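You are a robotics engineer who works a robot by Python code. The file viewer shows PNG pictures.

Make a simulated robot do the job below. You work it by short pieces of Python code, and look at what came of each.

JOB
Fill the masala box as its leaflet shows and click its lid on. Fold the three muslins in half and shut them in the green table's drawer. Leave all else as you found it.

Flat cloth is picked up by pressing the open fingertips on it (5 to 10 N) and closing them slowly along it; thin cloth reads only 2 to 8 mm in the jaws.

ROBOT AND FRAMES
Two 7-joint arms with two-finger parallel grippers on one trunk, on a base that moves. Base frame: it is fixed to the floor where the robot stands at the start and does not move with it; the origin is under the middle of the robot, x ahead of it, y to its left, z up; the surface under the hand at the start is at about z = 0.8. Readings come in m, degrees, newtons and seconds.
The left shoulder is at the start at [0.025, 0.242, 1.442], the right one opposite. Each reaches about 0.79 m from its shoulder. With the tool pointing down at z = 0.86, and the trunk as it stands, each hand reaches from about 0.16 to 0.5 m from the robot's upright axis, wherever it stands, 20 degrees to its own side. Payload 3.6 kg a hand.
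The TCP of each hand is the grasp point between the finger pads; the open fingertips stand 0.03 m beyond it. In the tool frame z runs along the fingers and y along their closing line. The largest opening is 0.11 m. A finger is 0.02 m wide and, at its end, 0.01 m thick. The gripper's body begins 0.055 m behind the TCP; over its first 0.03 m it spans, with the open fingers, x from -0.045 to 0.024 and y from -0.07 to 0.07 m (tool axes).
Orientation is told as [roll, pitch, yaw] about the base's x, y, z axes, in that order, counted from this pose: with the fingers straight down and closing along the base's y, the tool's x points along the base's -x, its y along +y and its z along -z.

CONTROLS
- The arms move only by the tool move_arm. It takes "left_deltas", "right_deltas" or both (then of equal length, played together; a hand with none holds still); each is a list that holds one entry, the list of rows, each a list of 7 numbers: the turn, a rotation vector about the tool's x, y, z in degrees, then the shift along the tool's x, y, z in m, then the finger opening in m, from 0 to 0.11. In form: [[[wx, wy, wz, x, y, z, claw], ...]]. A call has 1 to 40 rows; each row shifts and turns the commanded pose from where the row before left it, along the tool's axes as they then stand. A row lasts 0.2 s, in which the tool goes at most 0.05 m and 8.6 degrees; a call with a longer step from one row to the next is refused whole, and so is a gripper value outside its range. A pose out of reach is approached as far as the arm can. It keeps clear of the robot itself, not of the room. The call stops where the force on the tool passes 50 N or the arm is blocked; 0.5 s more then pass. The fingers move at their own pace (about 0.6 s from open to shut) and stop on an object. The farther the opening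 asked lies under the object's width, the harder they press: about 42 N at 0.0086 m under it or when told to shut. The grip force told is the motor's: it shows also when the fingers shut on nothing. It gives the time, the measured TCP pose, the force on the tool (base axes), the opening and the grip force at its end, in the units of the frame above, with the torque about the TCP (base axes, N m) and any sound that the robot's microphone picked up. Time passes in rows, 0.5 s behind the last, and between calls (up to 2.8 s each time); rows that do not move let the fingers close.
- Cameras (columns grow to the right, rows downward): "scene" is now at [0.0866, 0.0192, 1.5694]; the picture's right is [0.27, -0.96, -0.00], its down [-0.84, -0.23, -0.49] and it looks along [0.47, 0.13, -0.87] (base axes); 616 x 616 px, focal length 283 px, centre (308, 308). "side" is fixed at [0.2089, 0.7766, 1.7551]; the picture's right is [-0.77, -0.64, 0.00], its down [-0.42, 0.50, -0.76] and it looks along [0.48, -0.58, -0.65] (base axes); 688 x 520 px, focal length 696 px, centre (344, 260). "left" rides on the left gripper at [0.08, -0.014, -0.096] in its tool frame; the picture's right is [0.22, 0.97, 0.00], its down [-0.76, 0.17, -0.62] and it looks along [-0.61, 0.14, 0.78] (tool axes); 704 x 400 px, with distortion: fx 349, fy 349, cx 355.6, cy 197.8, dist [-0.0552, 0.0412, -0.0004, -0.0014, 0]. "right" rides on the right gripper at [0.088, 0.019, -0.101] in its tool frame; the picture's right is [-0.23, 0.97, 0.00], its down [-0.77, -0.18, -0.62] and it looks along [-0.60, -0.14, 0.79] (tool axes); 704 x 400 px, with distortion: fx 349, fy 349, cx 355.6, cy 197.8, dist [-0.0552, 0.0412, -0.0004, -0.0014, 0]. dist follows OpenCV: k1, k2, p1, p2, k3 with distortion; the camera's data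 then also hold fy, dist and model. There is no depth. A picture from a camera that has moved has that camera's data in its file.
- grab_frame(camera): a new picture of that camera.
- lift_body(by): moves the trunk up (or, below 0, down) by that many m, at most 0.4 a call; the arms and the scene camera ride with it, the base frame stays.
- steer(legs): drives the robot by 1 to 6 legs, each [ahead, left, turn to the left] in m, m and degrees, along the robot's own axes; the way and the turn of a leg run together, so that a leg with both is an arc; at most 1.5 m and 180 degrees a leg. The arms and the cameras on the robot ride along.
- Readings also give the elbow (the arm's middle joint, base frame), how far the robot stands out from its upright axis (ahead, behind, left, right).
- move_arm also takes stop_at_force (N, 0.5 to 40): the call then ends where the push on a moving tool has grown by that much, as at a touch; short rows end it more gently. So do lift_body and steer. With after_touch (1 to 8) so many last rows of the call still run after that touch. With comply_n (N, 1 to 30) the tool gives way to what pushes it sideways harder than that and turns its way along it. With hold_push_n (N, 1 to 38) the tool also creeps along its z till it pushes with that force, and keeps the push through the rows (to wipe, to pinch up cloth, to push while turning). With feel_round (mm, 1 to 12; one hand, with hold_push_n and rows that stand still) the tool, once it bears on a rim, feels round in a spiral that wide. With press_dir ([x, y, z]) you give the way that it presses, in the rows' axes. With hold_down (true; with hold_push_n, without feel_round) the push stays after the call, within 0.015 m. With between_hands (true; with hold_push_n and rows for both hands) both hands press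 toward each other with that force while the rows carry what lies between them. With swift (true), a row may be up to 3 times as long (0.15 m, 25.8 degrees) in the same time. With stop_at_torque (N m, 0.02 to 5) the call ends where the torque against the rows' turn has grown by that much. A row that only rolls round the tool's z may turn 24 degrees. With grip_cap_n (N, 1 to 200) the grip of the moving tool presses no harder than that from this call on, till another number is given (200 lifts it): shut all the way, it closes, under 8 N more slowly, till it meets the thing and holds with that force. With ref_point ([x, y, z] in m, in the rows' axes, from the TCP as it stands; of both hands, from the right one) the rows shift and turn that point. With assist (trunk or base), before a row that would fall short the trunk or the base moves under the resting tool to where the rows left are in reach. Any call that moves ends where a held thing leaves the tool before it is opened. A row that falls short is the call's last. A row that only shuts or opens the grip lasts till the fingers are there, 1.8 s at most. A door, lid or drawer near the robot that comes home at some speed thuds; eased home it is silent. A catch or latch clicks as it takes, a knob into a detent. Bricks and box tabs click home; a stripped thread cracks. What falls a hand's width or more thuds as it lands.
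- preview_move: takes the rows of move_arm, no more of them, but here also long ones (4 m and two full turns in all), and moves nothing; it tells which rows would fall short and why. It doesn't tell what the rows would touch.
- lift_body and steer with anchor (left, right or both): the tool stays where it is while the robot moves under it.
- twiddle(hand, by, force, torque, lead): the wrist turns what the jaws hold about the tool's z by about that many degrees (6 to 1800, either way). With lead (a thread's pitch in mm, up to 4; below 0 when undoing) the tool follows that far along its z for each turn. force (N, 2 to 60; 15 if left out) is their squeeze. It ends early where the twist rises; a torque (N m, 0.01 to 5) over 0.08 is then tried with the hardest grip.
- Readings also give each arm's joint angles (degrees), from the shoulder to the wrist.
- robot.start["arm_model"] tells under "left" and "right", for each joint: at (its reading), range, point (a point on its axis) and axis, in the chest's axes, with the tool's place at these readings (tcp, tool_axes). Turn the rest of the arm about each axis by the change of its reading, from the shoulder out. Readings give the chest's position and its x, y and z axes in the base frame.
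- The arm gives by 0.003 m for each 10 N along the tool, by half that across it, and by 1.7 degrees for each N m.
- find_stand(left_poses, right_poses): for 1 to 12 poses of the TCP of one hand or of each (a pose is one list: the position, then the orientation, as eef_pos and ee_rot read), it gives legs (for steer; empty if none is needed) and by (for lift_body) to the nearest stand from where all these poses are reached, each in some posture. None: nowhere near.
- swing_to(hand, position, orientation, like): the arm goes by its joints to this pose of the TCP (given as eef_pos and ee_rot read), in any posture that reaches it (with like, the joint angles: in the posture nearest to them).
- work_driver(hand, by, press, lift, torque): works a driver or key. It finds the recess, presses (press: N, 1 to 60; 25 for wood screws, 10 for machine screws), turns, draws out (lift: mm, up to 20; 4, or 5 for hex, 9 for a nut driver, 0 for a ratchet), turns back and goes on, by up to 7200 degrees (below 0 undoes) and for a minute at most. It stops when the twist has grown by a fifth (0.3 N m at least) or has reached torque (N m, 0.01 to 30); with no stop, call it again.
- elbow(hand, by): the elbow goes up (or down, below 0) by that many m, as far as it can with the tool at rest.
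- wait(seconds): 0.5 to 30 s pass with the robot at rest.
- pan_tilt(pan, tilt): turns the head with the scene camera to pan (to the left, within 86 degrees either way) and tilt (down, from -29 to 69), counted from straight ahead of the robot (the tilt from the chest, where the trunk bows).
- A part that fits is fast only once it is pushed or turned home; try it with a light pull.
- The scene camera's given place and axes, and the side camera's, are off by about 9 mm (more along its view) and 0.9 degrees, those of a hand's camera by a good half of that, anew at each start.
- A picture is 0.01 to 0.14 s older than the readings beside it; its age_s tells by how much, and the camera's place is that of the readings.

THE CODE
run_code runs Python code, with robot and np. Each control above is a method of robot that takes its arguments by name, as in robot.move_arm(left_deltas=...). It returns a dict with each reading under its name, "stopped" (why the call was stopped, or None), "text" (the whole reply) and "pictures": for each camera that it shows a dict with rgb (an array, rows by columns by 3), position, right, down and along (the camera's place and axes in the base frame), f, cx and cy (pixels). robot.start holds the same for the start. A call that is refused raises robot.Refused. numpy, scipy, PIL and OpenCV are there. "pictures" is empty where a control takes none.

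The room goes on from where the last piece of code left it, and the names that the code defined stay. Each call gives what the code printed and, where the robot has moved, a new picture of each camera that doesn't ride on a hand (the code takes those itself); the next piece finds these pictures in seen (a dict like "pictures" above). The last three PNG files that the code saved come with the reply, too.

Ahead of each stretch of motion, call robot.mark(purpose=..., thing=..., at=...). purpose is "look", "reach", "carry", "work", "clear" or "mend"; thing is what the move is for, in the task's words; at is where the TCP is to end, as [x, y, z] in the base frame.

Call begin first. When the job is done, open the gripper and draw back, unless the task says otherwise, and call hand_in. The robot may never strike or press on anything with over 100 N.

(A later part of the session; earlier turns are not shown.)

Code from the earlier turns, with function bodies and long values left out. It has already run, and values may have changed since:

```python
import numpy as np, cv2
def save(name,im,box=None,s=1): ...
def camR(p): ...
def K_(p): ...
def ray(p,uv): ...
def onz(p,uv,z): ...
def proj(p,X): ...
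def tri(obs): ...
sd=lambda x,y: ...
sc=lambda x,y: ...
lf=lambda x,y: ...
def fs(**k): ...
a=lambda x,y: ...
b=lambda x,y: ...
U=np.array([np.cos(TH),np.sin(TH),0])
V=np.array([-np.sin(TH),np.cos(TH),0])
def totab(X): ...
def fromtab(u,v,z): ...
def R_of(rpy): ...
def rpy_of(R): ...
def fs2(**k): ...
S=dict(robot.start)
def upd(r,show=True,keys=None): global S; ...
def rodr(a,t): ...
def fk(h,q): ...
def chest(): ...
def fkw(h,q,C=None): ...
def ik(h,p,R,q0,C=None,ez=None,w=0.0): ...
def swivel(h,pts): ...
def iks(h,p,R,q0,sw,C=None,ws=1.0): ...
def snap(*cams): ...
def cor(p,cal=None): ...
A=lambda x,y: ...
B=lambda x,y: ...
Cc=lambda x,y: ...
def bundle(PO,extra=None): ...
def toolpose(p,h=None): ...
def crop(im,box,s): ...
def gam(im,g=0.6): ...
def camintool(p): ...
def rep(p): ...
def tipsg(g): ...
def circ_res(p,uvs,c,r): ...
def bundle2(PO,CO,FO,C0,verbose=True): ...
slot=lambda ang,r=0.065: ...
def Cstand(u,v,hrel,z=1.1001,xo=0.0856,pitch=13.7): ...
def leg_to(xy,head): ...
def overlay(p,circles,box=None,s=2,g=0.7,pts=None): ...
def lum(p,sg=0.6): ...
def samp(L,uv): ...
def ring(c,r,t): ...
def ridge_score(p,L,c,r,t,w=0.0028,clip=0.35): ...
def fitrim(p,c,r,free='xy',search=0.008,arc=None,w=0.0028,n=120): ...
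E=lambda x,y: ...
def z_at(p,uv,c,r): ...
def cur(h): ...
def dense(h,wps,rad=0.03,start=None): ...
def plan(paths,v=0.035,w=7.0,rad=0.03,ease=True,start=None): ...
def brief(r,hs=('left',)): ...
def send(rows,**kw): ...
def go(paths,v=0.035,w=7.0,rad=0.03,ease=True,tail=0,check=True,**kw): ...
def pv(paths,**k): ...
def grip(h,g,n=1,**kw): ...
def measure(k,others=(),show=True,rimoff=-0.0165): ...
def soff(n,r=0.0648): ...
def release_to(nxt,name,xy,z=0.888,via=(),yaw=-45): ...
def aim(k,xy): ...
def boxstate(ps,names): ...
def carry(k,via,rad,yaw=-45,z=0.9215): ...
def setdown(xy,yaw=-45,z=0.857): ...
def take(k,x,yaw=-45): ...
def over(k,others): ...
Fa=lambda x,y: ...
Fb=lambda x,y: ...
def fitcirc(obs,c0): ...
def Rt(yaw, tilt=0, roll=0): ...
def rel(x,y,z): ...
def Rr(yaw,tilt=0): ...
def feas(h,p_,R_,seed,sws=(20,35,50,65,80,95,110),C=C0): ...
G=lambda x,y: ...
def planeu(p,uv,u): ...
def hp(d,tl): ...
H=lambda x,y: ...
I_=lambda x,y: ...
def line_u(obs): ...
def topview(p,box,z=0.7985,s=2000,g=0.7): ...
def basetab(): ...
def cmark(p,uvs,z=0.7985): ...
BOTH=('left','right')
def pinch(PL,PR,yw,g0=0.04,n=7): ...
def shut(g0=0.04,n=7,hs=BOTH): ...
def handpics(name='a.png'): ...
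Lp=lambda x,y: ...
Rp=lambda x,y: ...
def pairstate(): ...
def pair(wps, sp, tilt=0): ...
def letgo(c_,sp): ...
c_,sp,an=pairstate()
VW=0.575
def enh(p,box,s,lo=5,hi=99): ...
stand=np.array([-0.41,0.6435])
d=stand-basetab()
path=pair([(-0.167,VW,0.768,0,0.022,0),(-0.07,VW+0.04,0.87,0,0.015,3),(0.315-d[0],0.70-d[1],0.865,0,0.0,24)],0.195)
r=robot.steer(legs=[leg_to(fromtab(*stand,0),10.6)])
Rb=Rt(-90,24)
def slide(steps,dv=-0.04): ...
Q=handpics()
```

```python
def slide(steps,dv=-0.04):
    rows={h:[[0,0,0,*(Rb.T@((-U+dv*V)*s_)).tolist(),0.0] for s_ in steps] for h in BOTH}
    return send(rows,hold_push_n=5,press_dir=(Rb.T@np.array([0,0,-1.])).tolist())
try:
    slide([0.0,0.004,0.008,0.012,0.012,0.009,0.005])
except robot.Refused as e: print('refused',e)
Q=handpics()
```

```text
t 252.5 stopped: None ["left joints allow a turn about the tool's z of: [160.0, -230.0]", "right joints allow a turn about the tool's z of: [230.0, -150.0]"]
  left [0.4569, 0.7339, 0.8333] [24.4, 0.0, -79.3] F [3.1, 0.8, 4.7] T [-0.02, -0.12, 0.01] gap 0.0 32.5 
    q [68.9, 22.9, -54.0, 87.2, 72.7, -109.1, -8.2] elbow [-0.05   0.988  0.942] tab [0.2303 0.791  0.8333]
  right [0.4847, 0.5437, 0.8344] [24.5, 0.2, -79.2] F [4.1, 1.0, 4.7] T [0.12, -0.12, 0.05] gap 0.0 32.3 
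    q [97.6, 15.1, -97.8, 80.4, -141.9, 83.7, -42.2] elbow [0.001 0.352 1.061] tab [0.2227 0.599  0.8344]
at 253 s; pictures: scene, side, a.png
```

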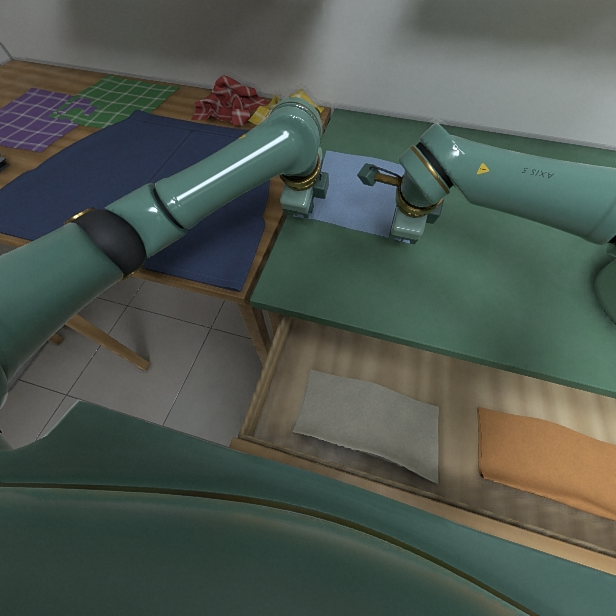

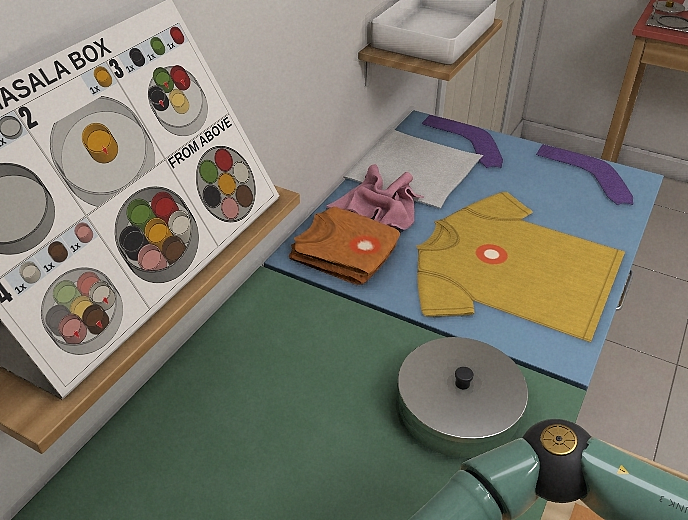

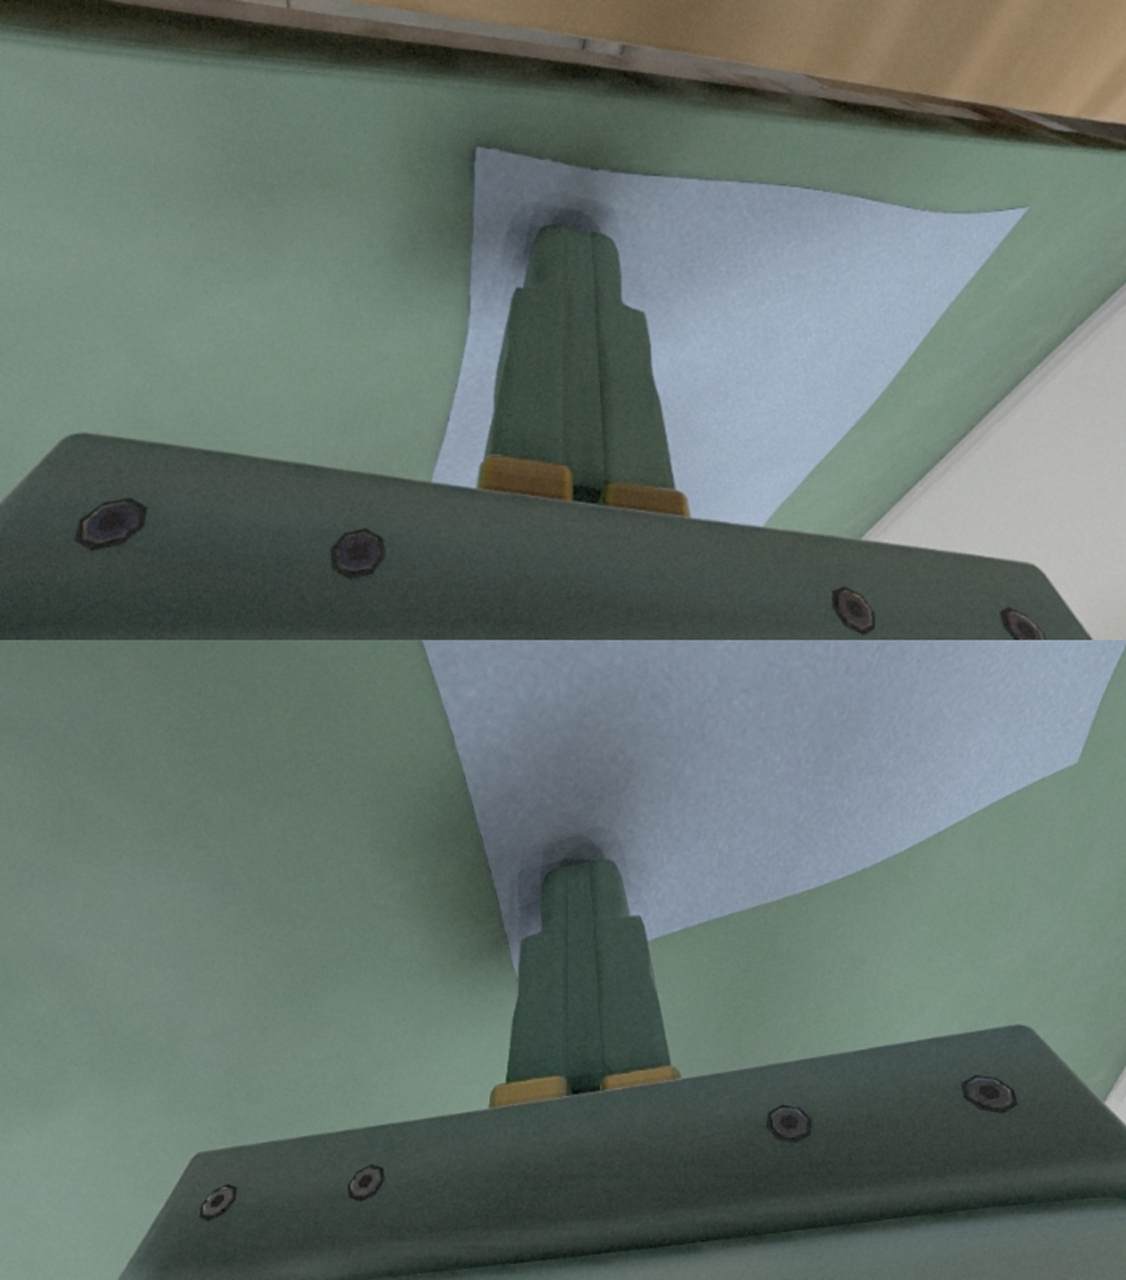

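```python
print(totab(S['left_eef_pos']),totab(S['right_eef_pos']),basetab())
pl,pr=cor(Q['left']),cor(Q['right'])
print('before: near edge L',totab(onz(pl,[Lp(476,148),Lp(472,260)],0.7995)),'R',totab(onz(pr,[Rp(490,870)],0.7995)))
def slide(steps,dv=-0.04,n=6.5):
    rows={h:[[0,0,0,*(Rb.T@((-U+dv*V)*s_)).tolist(),0.0] for s_ in steps] for h in BOTH}
    t=robot.preview_move(**{h+'_deltas':[x] for h,x in rows.items()})['text'];print(t);assert 'short' not in t
    return send(rows,hold_push_n=n,press_dir=(Rb.T@np.array([0,0,-1.])).tolist())
robot.mark(purpose='work',thing="slide the blue muslin to the table's front",at=fromtab(0.04,0.69,0.833).tolist())
slide([0.0,0.004,0.008,0.012,0.014,0.014,0.014,0.014,0.011,0.008,0.004])
Q=handpics()
```

```text
[0.2303 0.791  0.8333] [0.2227 0.599  0.8344] [-0.4095  0.6453]
before: near edge L [[0.2158 0.818  0.7995]
 [0.2187 0.7896 0.7995]] R [0.2135 0.6143 0.7995]
every row is in reach
t 255.1 stopped: None ["left joints allow a turn about the tool's z of: [190.0, -200.0]", "right joints allow a turn about the tool's z of: [210.0, -180.0]"]
  left [0.3572, 0.7111, 0.8332] [24.6, 0.1, -79.3] F [4.0, 0.8, 6.0] T [-0.02, -0.12, 0.01] gap 0.0 32.6 
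    q [62.5, 31.6, -57.5, 113.5, 79.6, -121.9, 13.4] elbow [-0.084  1.031  0.926] tab [0.1281 0.787  0.8332]
  right [0.3837, 0.5205, 0.834] [24.7, 0.3, -79.2] F [5.2, 1.0, 6.1] T [0.14, -0.16, 0.06] gap 0.0 32.6 
    q [99.5, 22.0, -102.0, 107.3, -150.7, 92.6, -26.0] elbow [-0.007  0.315  1.069] tab [0.1191 0.5947 0.834 ]
at 255 s; pictures: scene, side, a.png
```

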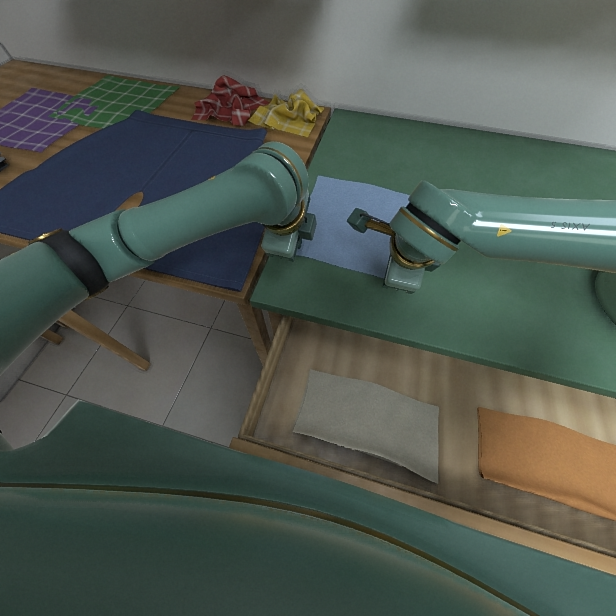

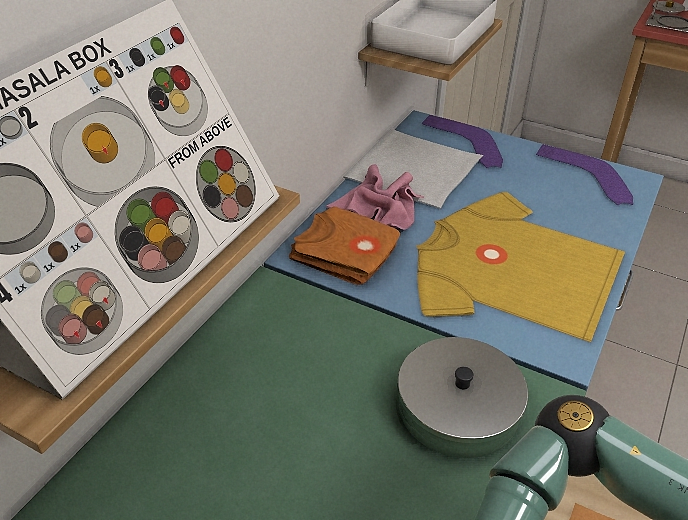

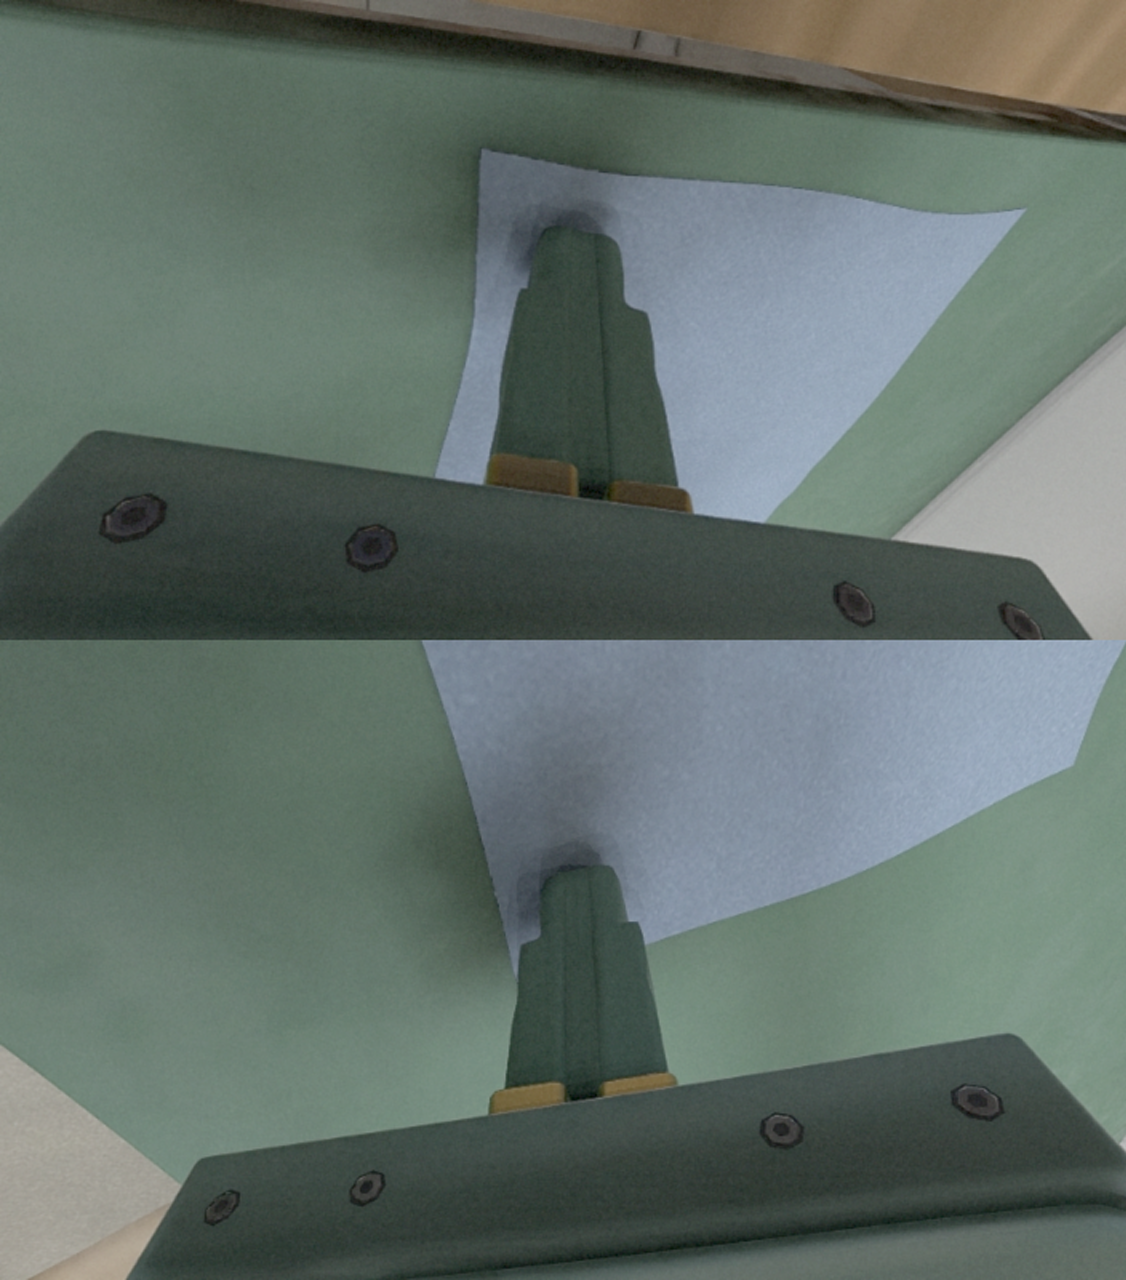

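```python
print(basetab())
print({k:(v if not isinstance(v,dict) else list(v.keys())) for k,v in S.items()} if isinstance(S,dict) else S)
```

```text
[-0.4096  0.6454]
{'stopped': None, 'text': "time: 255.1\nleft_eef_pos: [0.3572, 0.7111, 0.8332]\nleft_ee_rot: [24.6, 0.1, -79.3]\nleft_contact_force: [4.0, 0.8, 6.0]\nleft_ft_torque: [-0.02, -0.12, 0.01]\nleft_finger_gap: 0.0\nleft_grasp_force: 32.6\nleft_joint angles: [62.5, 31.6, -57.5, 113.5, 79.6, -121.9, 13.4]\nleft_elbow: [0.1039, 0.9118, 0.9259]\nright_eef_pos: [0.3837, 0.5205, 0.834]\nright_ee_rot: [24.7, 0.3, -79.2]\nright_contact_force: [5.2, 1.0, 6.1]\nright_ft_torque: [0.14, -0.16, 0.06]\nright_finger_gap: 0.0\nright_grasp_force: 32.6\nright_joint angles: [99.5, 22.0, -102.0, 107.3, -150.7, 92.6, -26.0]\nright_elbow: [0.3111, 0.2219, 1.0691]\nleft joints allow a turn about the tool's z of: [190.0, -200.0]\nright joints allow a turn about the tool's z of: [210.0, -180.0]\ntrunk travel left (down, up): [-0.214, 0.549]\nrobot x, y, heading: [-0.1453, 0.473, 10.3]\nstands out: [0.56, 0.32, 0.46, 0.39]\nchest position: [-0.0613, 0.4908, 1.101]\nchest axes: [[0.9557, 0.1767, -0.2352], [-0.1819, 0.9833, -0.0001], [0.2313, 0.0429, 0.9719]]\nhead pan, tilt: [15.5, 60.6]", 'time': 255.1, 'left_eef_pos': [0.3572, 0.7111, 0.8332], 'left_ee_rot': [24.6, 0.1, -79.3], 'left_contact_force': [4.0, 0.8, 6.0], 'left_ft_torque': [-0.02, -0.12, 0.01], 'left_finger_gap': 0.0, 'left_grasp_force': 32.6, 'left_joint angles': [62.5, 31.6, -57.5, 113.5, 79.6, -121.9, 13.4], 'left_elbow': [0.1039, 0.9118, 0.9259], 'right_eef_pos': [0.3837, 0.5205, 0.834], 'right_ee_rot': [24.7, 0.3, -79.2], 'right_contact_force': [5.2, 1.0, 6.1], 'right_ft_torque': [0.14, -0.16, 0.06], 'right_finger_gap': 0.0, 'right_grasp_force': 32.6, 'right_joint angles':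 [99.5, 22.0, -102.0, 107.3, -150.7, 92.6, -26.0], 'right_elbow': [0.3111, 0.2219, 1.0691], 'trunk travel left (down, up)': [-0.214, 0.549], 'robot x, y, heading': [-0.1453, 0.473, 10.3], 'stands out': [0.56, 0.32, 0.46, 0.39], 'chest position': [-0.0613, 0.4908, 1.101], 'chest axes': [[0.9557, 0.1767, -0.2352], [-0.1819, 0.9833, -0.0001], [0.2313, 0.0429, 0.9719]], 'head pan, tilt': [15.5, 60.6], 'pictures': ['scene', 'right', 'left', 'side'], 'arm_model': ['left', 'right'], 'left hand out of reach, approached as far as the arm can': 'row 1', "left joints allow a turn about the tool's z of": [190.0, -200.0], 'left_mean force': [0.22, 0.09, 0.24], 'right_mean force': [0.03, -0.93, 0.95], 'stopped in row 4 (left hand)': "the force on the tool changed by as much as was asked; the commanded pose now lies on the row's line, as far along as the tool got", 'stopped in row 9 (left hand)': "the force on the tool changed by as much as was asked; the commanded pose now lies on the row's line, as far along as the tool got", 'stopped in row 8 (left hand)': "the force on the tool changed by as much as was asked; the commanded pose now lies on the row's line, as far along as the tool got", 'stopped in row 6 (left hand)': "the force on the tool changed by as much as was asked; the commanded pose now lies on the row's line, as far along as the tool got", 'stopped in row 7 (left hand)': "the force on the tool changed by as much as was asked; the commanded pose now lies on the row's line, as far along as the tool got", 'heard': 'snap', "right joints allow a turn about the tool's z of": [210.0, -180.0]}
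at 255 s; pictures: none, as the robot has not moved
```

```python
robot.mark(purpose='work',thing='blue muslin',at=(np.array(S['left_eef_pos'])-0.081*U).round(3).tolist())
lg=leg_to(fromtab(-0.49,0.645,0),10.6);print(lg)
r=robot.steer(legs=[lg]);upd(r,False);brief(r,BOTH);print(basetab(),S['robot x, y, heading'])
Q=snap('scene','left','right','side')
save('a.png',topview(cor(Q['scene']),(-0.05,0.40,0.45,0.95),z=0.7995,s=1800))
save('b.png',np.vstack([gam(Q['left']['rgb']),gam(Q['right']['rgb'])]),None,1.4)
```

```text
[-0.08042349513977842, -0.0005652495686793918, 0.30000000000001137]
t 256.2 stopped: None []
  left [0.2742, 0.6979, 0.8334] [24.1, 0.1, -79.1] F [-3.7, 1.4, 7.0] T [0.03, 0.14, 0.0] gap 0.0 33.2 
    q [62.6, 31.6, -57.5, 113.6, 80.3, -122.2, 13.6] elbow [-0.167  1.032  0.926] tab [0.0441 0.7892 0.8334]
  right [0.3015, 0.5077, 0.8342] [24.2, 0.2, -78.8] F [-2.1, -0.3, 6.6] T [0.08, 0.05, 0.06] gap 0.0 32.9 
    q [99.5, 21.9, -102.0, 107.5, -150.2, 92.8, -26.1] elbow [-0.085  0.317  1.07 ] tab [0.036  0.5973 0.8342]
[-0.4907  0.6468] [-0.2253, 0.4595, 10.8]
at 256 s; pictures: scene, side, a.png, b.png
```

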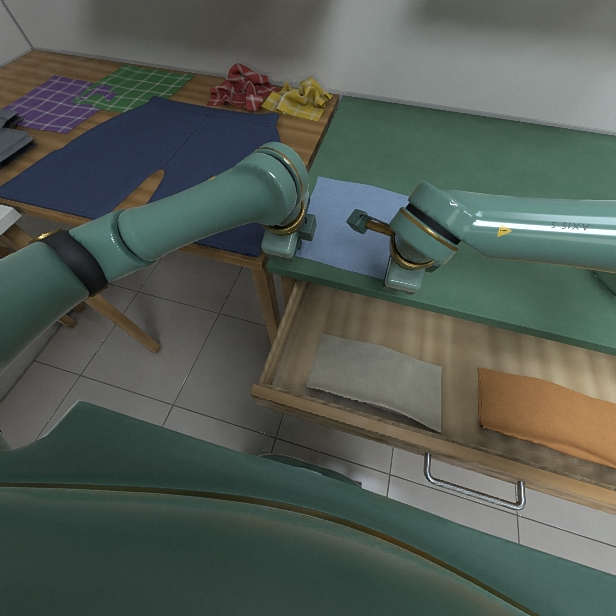

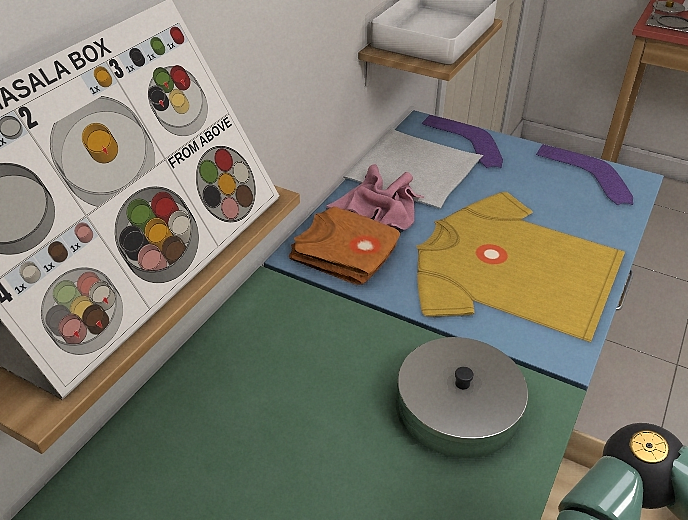

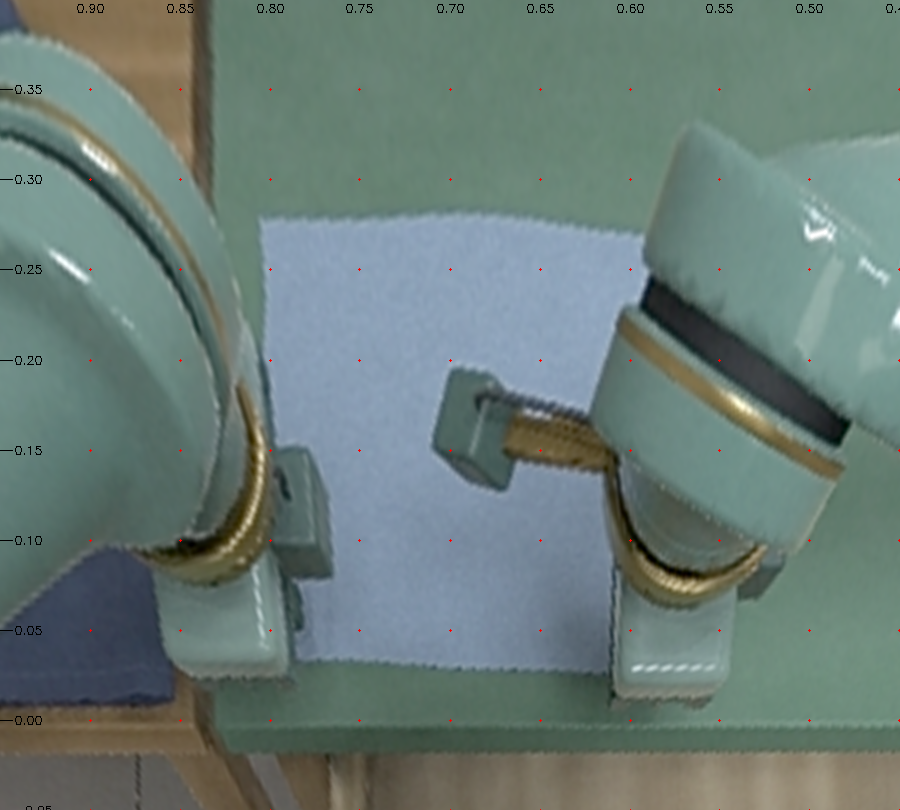

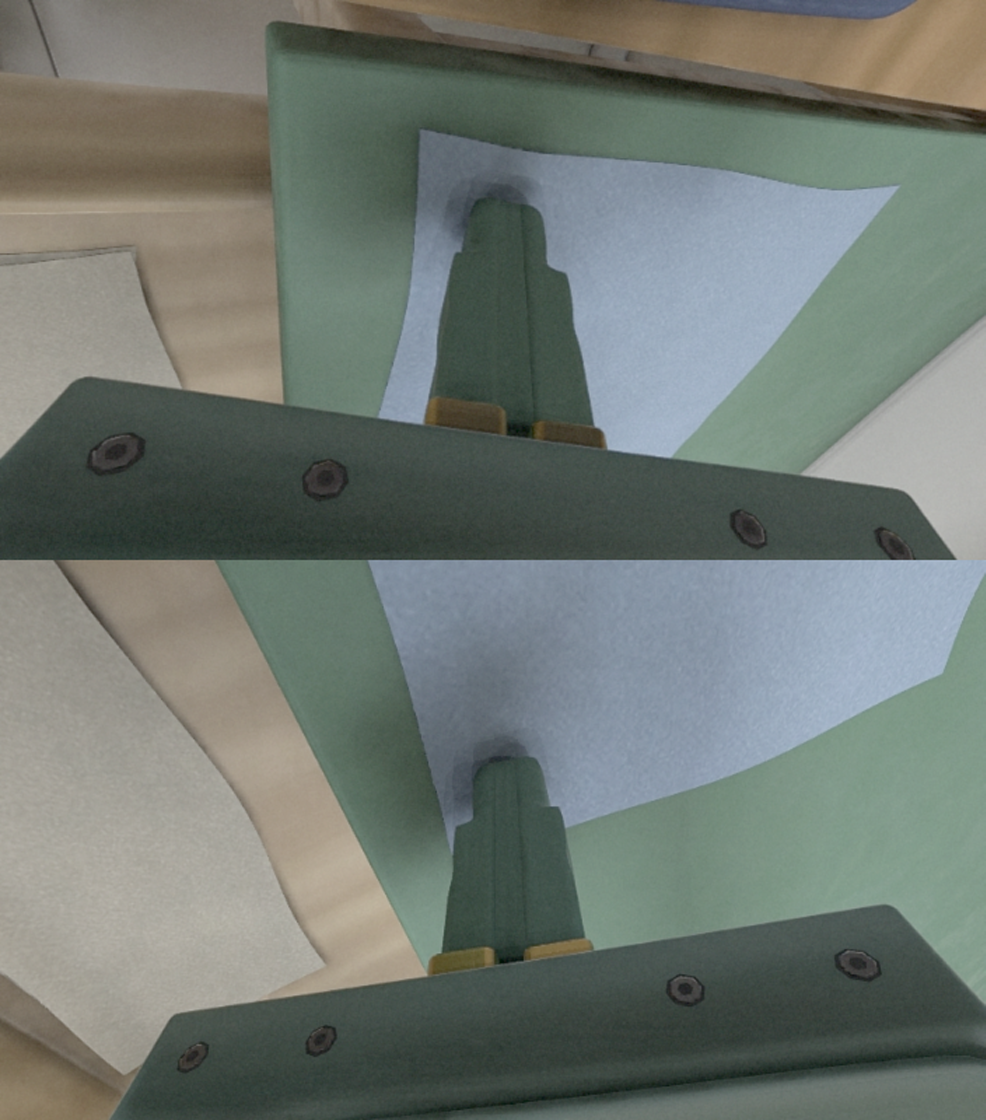

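```python
save('a.png',np.hstack([topview(cor(Q['left']),(-0.02,0.32,0.70,0.86),z=0.7995,s=3000),topview(cor(Q['right']),(-0.02,0.32,0.50,0.70),z=0.7995,s=3000)]))
```

```text
at 256 s; pictures: a.png
```

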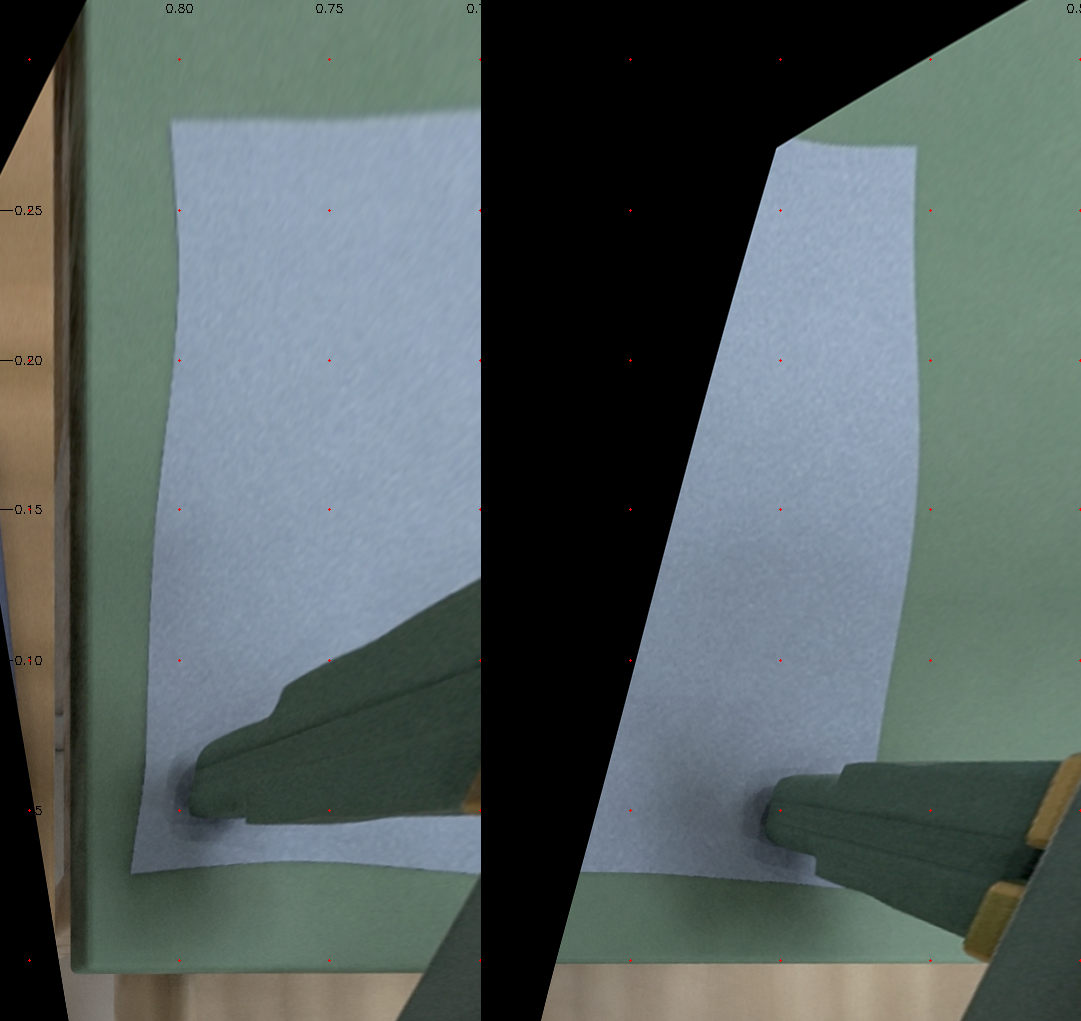

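```python
PL=(0.1535,0.786);PR=(0.1482,0.578);yw=-91.7
robot.mark(purpose='reach',thing='blue muslin',at=fromtab(*PL,0.836).round(3).tolist())
l=totab(S['left_eef_pos']);r_=totab(S['right_eef_pos'])
path={'left':[(fromtab(l[0],l[1],0.852),Rb,0.0),(fromtab(0.10,PL[1],0.868),Rt(-91,10),0.03),(fromtab(*PL,0.866),Rt(yw),0.05)],
      'right':[(fromtab(r_[0],r_[1],0.852),Rb,0.0),(fromtab(0.095,0.587,0.868),Rt(-91,10),0.03),(fromtab(*PR,0.866),Rt(yw),0.05)]}
go(path,v=0.025,rad=0.012)
Q=snap('scene','left','right')
imL=topview(cor(Q['left']),(-0.02,0.32,0.70,0.86),z=0.7995,s=3000);imR=topview(cor(Q['right']),(-0.02,0.32,0.50,0.70),z=0.7995,s=3000)
cv2.circle(imL,(int((0.86-PL[1])*3000),int((0.32-PL[0])*3000)),5,(255,255,0),1);cv2.circle(imR,(int((0.70-PR[1])*3000),int((0.32-PR[0])*3000)),5,(255,255,0),1)
save('a.png',np.hstack([imL,imR]))
```

```text
t 258.6 stopped: None ["left joints allow a turn about the tool's z of: [160.0, -190.0]", "right joints allow a turn about the tool's z of: [260.0, -100.0]"]
  left [0.3827, 0.7151, 0.8652] [0.1, 0.0, -81.0] F [-0.2, -0.2, 0.1] T [0.03, -0.04, 0.0] gap 0.0499 0.1 
    q [83.1, 12.4, -54.9, 59.3, 103.4, -130.1, -8.3] elbow [-0.091  0.934  1.004] tab [0.1539 0.7862 0.8652]
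  right [0.4161, 0.5102, 0.8656] [-0.2, -0.1, -81.1] F [0.7, -1.0, -0.6] T [0.14, 0.13, 0.01] gap 0.0505 0.0 
    q [102.8, 7.7, -97.8, 53.5, -116.8, 100.3, -73.4] elbow [-0.071  0.393  1.088] tab [0.1491 0.5786 0.8656]
at 259 s; pictures: scene, side, a.png
```

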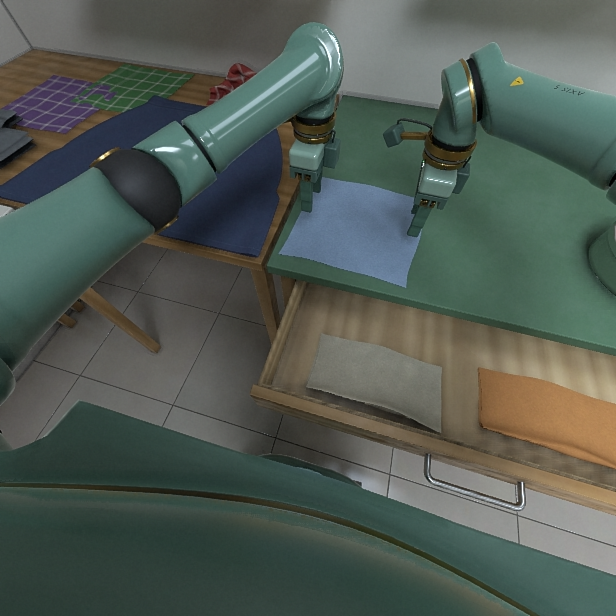

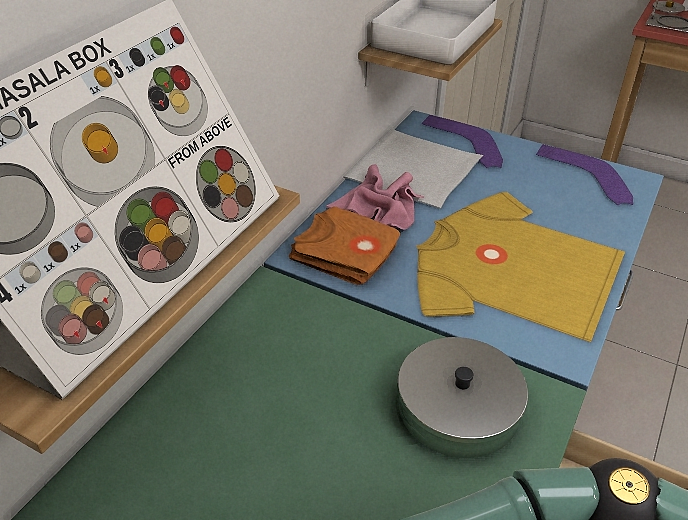

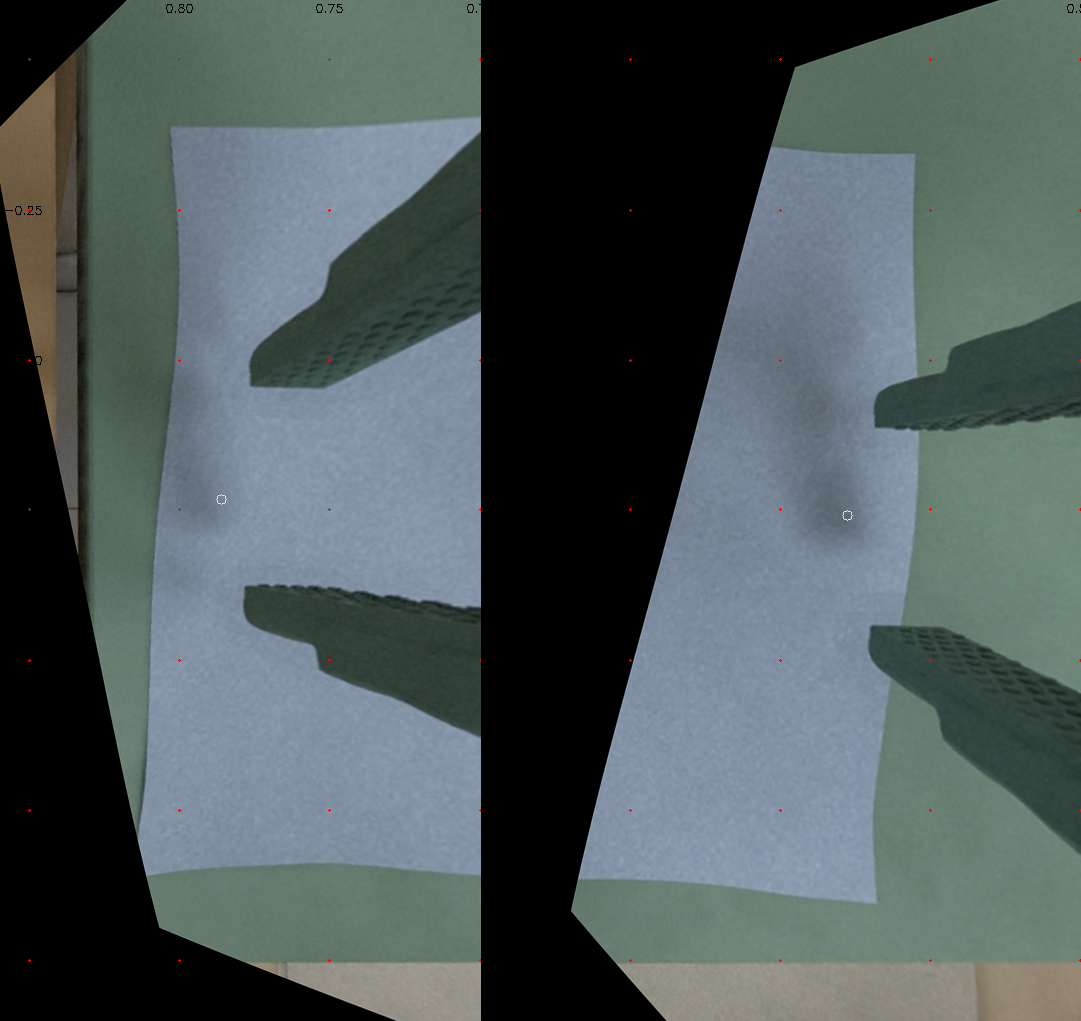

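```python
PL=(0.153,0.785);PR=(0.145,0.579);yw=-92.2
robot.mark(purpose='reach',thing='blue muslin',at=fromtab(*PL,0.833).round(3).tolist())
pinch(PL,PR,yw,0.05,8)
robot.mark(purpose='work',thing='blue muslin',at=fromtab(*PL,0.833).round(3).tolist())
shut(0.05,8)
Q=handpics()
```

```text
t 259.8 stopped: None ["left joints allow a turn about the tool's z of: [160.0, -190.0]", "right joints allow a turn about the tool's z of: [260.0, -100.0]"]
  left [0.382, 0.7139, 0.8364] [0.1, 0.0, -81.5] F [0.0, -0.1, 0.0] T [0.01, -0.01, 0.0] gap 0.0499 0.1 
    q [80.3, 11.9, -54.9, 58.2, 98.6, -125.7, -12.4] elbow [-0.095  0.932  0.989] tab [0.153  0.7851 0.8364]
  right [0.4127, 0.509, 0.8359] [0.3, 0.1, -81.6] F [1.0, -0.3, -0.5] T [0.05, 0.16, 0.01] gap 0.0505 0.1 
    q [99.7, 8.2, -97.9, 54.5, -117.8, 96.7, -70.4] elbow [-0.072  0.391  1.071] tab [0.1455 0.5781 0.8359]
t 260.9 stopped: None ['left_mean force: [-0.19, -0.12, 5.06]', 'right_mean force: [2.26, -0.17, 5.01]', "left joints allow a turn about the tool's z of: [150.0, -190.0]", "right joints allow a turn about the tool's z of: [260.0, -100.0]"]
  left [0.3823, 0.7136, 0.8316] [0.1, 0.1, -81.5] F [-1.6, 0.0, 9.7] T [0.05, 0.14, 0.0] gap 0.0499 0.3 
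    q [80.0, 11.4, -54.9, 57.1, 97.3, -124.5, -13.7] elbow [-0.096  0.928  0.988] tab [0.1533 0.7848 0.8316]
  right [0.4121, 0.5087, 0.833] [0.3, 0.1, -81.6] F [3.5, 0.3, 8.4] T [0.06, 0.2, 0.03] gap 0.0505 0.1 
    q [99.2, 8.0, -97.9, 54.0, -117.8, 96.2, -70.5] elbow [-0.072  0.392  1.069] tab [0.1449 0.5779 0.833 ]
t 266.1 stopped: None ['left_mean force: [0.0, -0.17, 7.97]', 'right_mean force: [-0.19, -1.12, 7.86]', "left joints allow a turn about the tool's z of: [150.0, -190.0]", "right joints allow a turn about the tool's z of: [260.0, -100.0]"]
  left [0.3823, 0.7136, 0.8316] [0.1, -0.1, -81.8] F [-0.7, 0.1, 8.2] T [0.08, 0.08, 0.01] gap 0.0019 41.7 
    q [79.9, 11.5, -54.7, 57.1, 97.4, -124.5, -14.1] elbow [-0.096  0.928  0.988] tab [0.1533 0.7848 0.8316]
  right [0.411, 0.509, 0.8328] [0.5, 0.1, -81.7] F [0.4, -1.0, 7.9] T [0.09, 0.16, -0.01] gap 0.0019 40.3 
    q [99.3, 8.2, -98.0, 54.6, -117.9, 96.1, -69.9] elbow [-0.072  0.391  1.069] tab [0.1439 0.5784 0.8328]
at 266 s; pictures: scene, side, a.png
```

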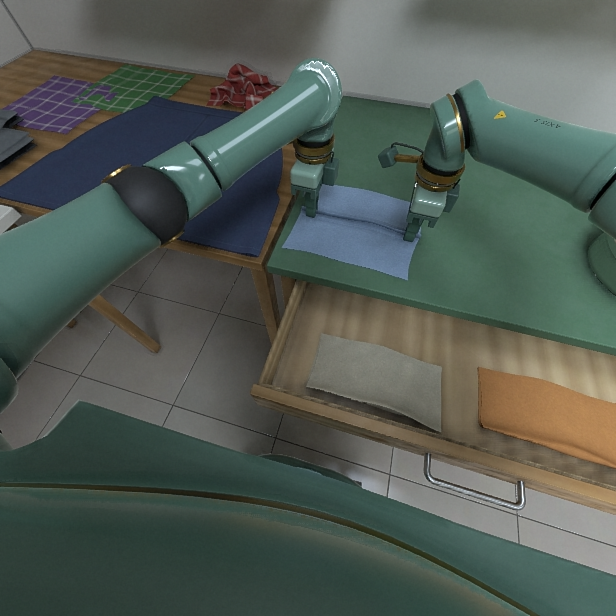

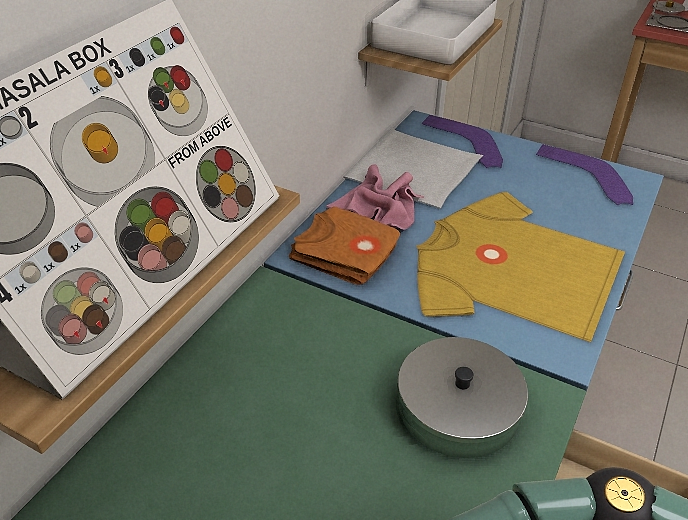

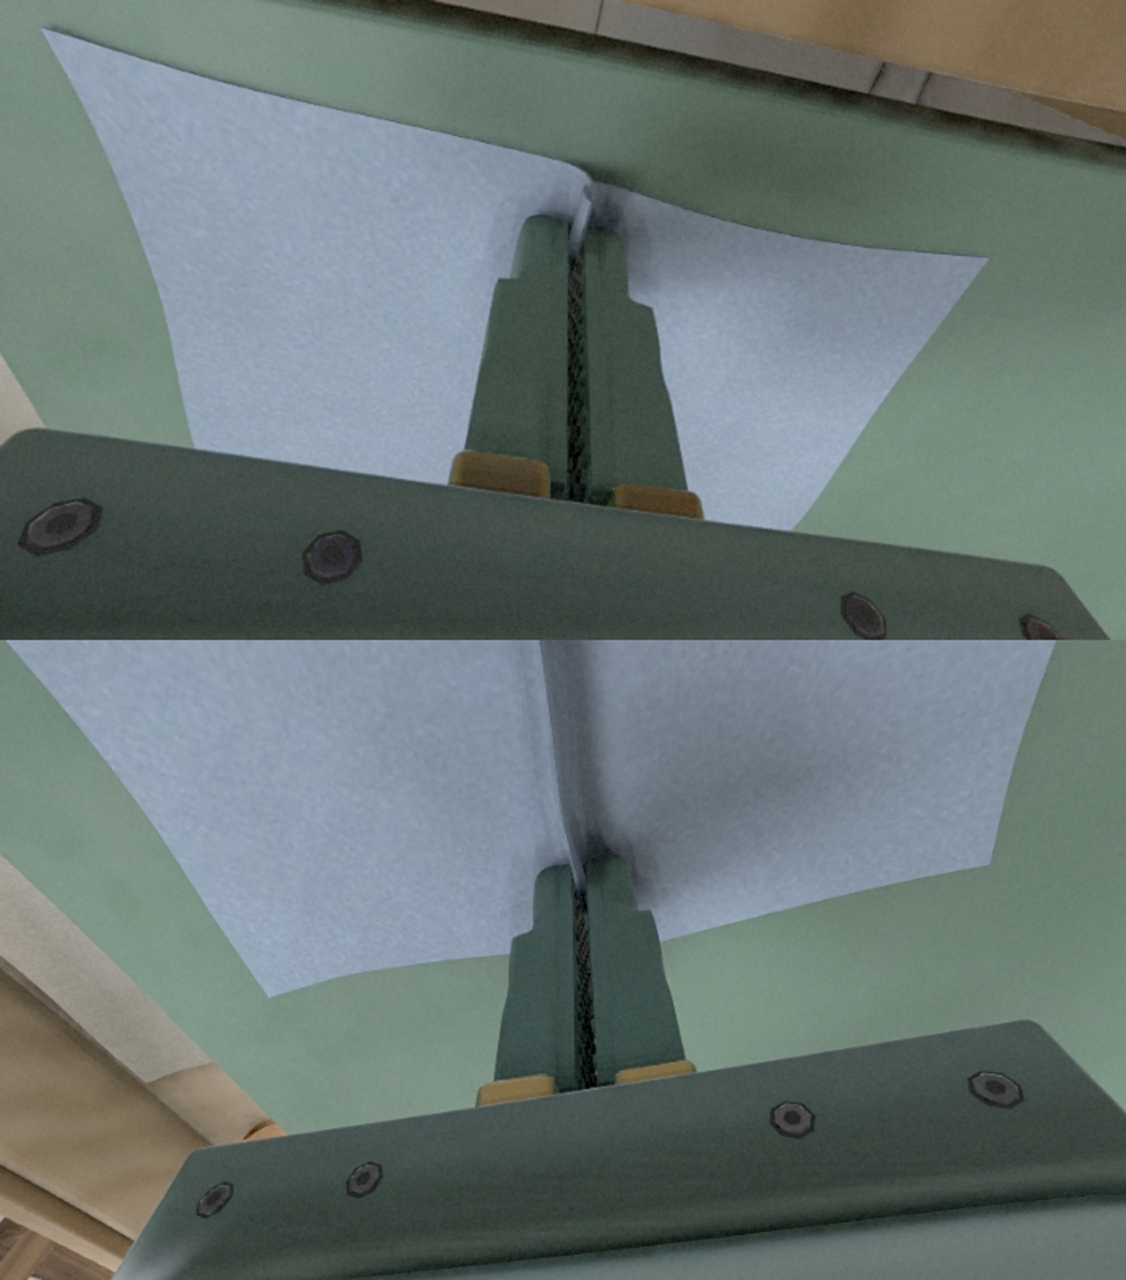

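```python
c_,sp,an=pairstate();print(c_,sp,an)
VW=0.577
robot.mark(purpose='carry',thing='blue muslin',at=fromtab(-0.035,VW+sp/2,0.90).round(3).tolist())
go(pair([(c_[0],c_[1],0.963,an),(-0.035,VW,0.955,0),(-0.035,VW,0.90,0)],sp),v=0.025,rad=[0.025,0.025])
Q=handpics()
save('b.png',topview(cor(Q['scene']),(-0.25,0.03,0.36,0.80),z=0.688,s=2400))
```

```text
[0.1486 0.6816 0.8322] 0.20660312195124253 -2.615009515870152
t 270.2 stopped: None ["left joints allow a turn about the tool's z of: [230.0, -190.0]", "right joints allow a turn about the tool's z of: [250.0, -130.0]"]
  left [0.2168, 0.576, 0.8967] [-0.5, 0.3, -79.6] F [0.3, -0.1, 0.2] T [0.0, 0.03, -0.02] gap 0.0019 42.3 
    q [88.3, 17.3, -74.6, 105.5, 126.9, -131.5, 42.5] elbow [-0.09   0.956  1.023] tab [-0.0347  0.68    0.8967]
  right [0.2563, 0.3729, 0.8959] [-0.4, 0.2, -79.2] F [0.4, -0.9, -0.7] T [0.16, 0.09, 0.0] gap 0.0019 40.7 
    q [107.4, 45.1, -96.5, 118.3, -121.2, 102.9, -49.1] elbow [-0.143  0.206  1.109] tab [-0.0332  0.4731  0.8959]
at 271 s; pictures: scene, side, a.png, b.png
```

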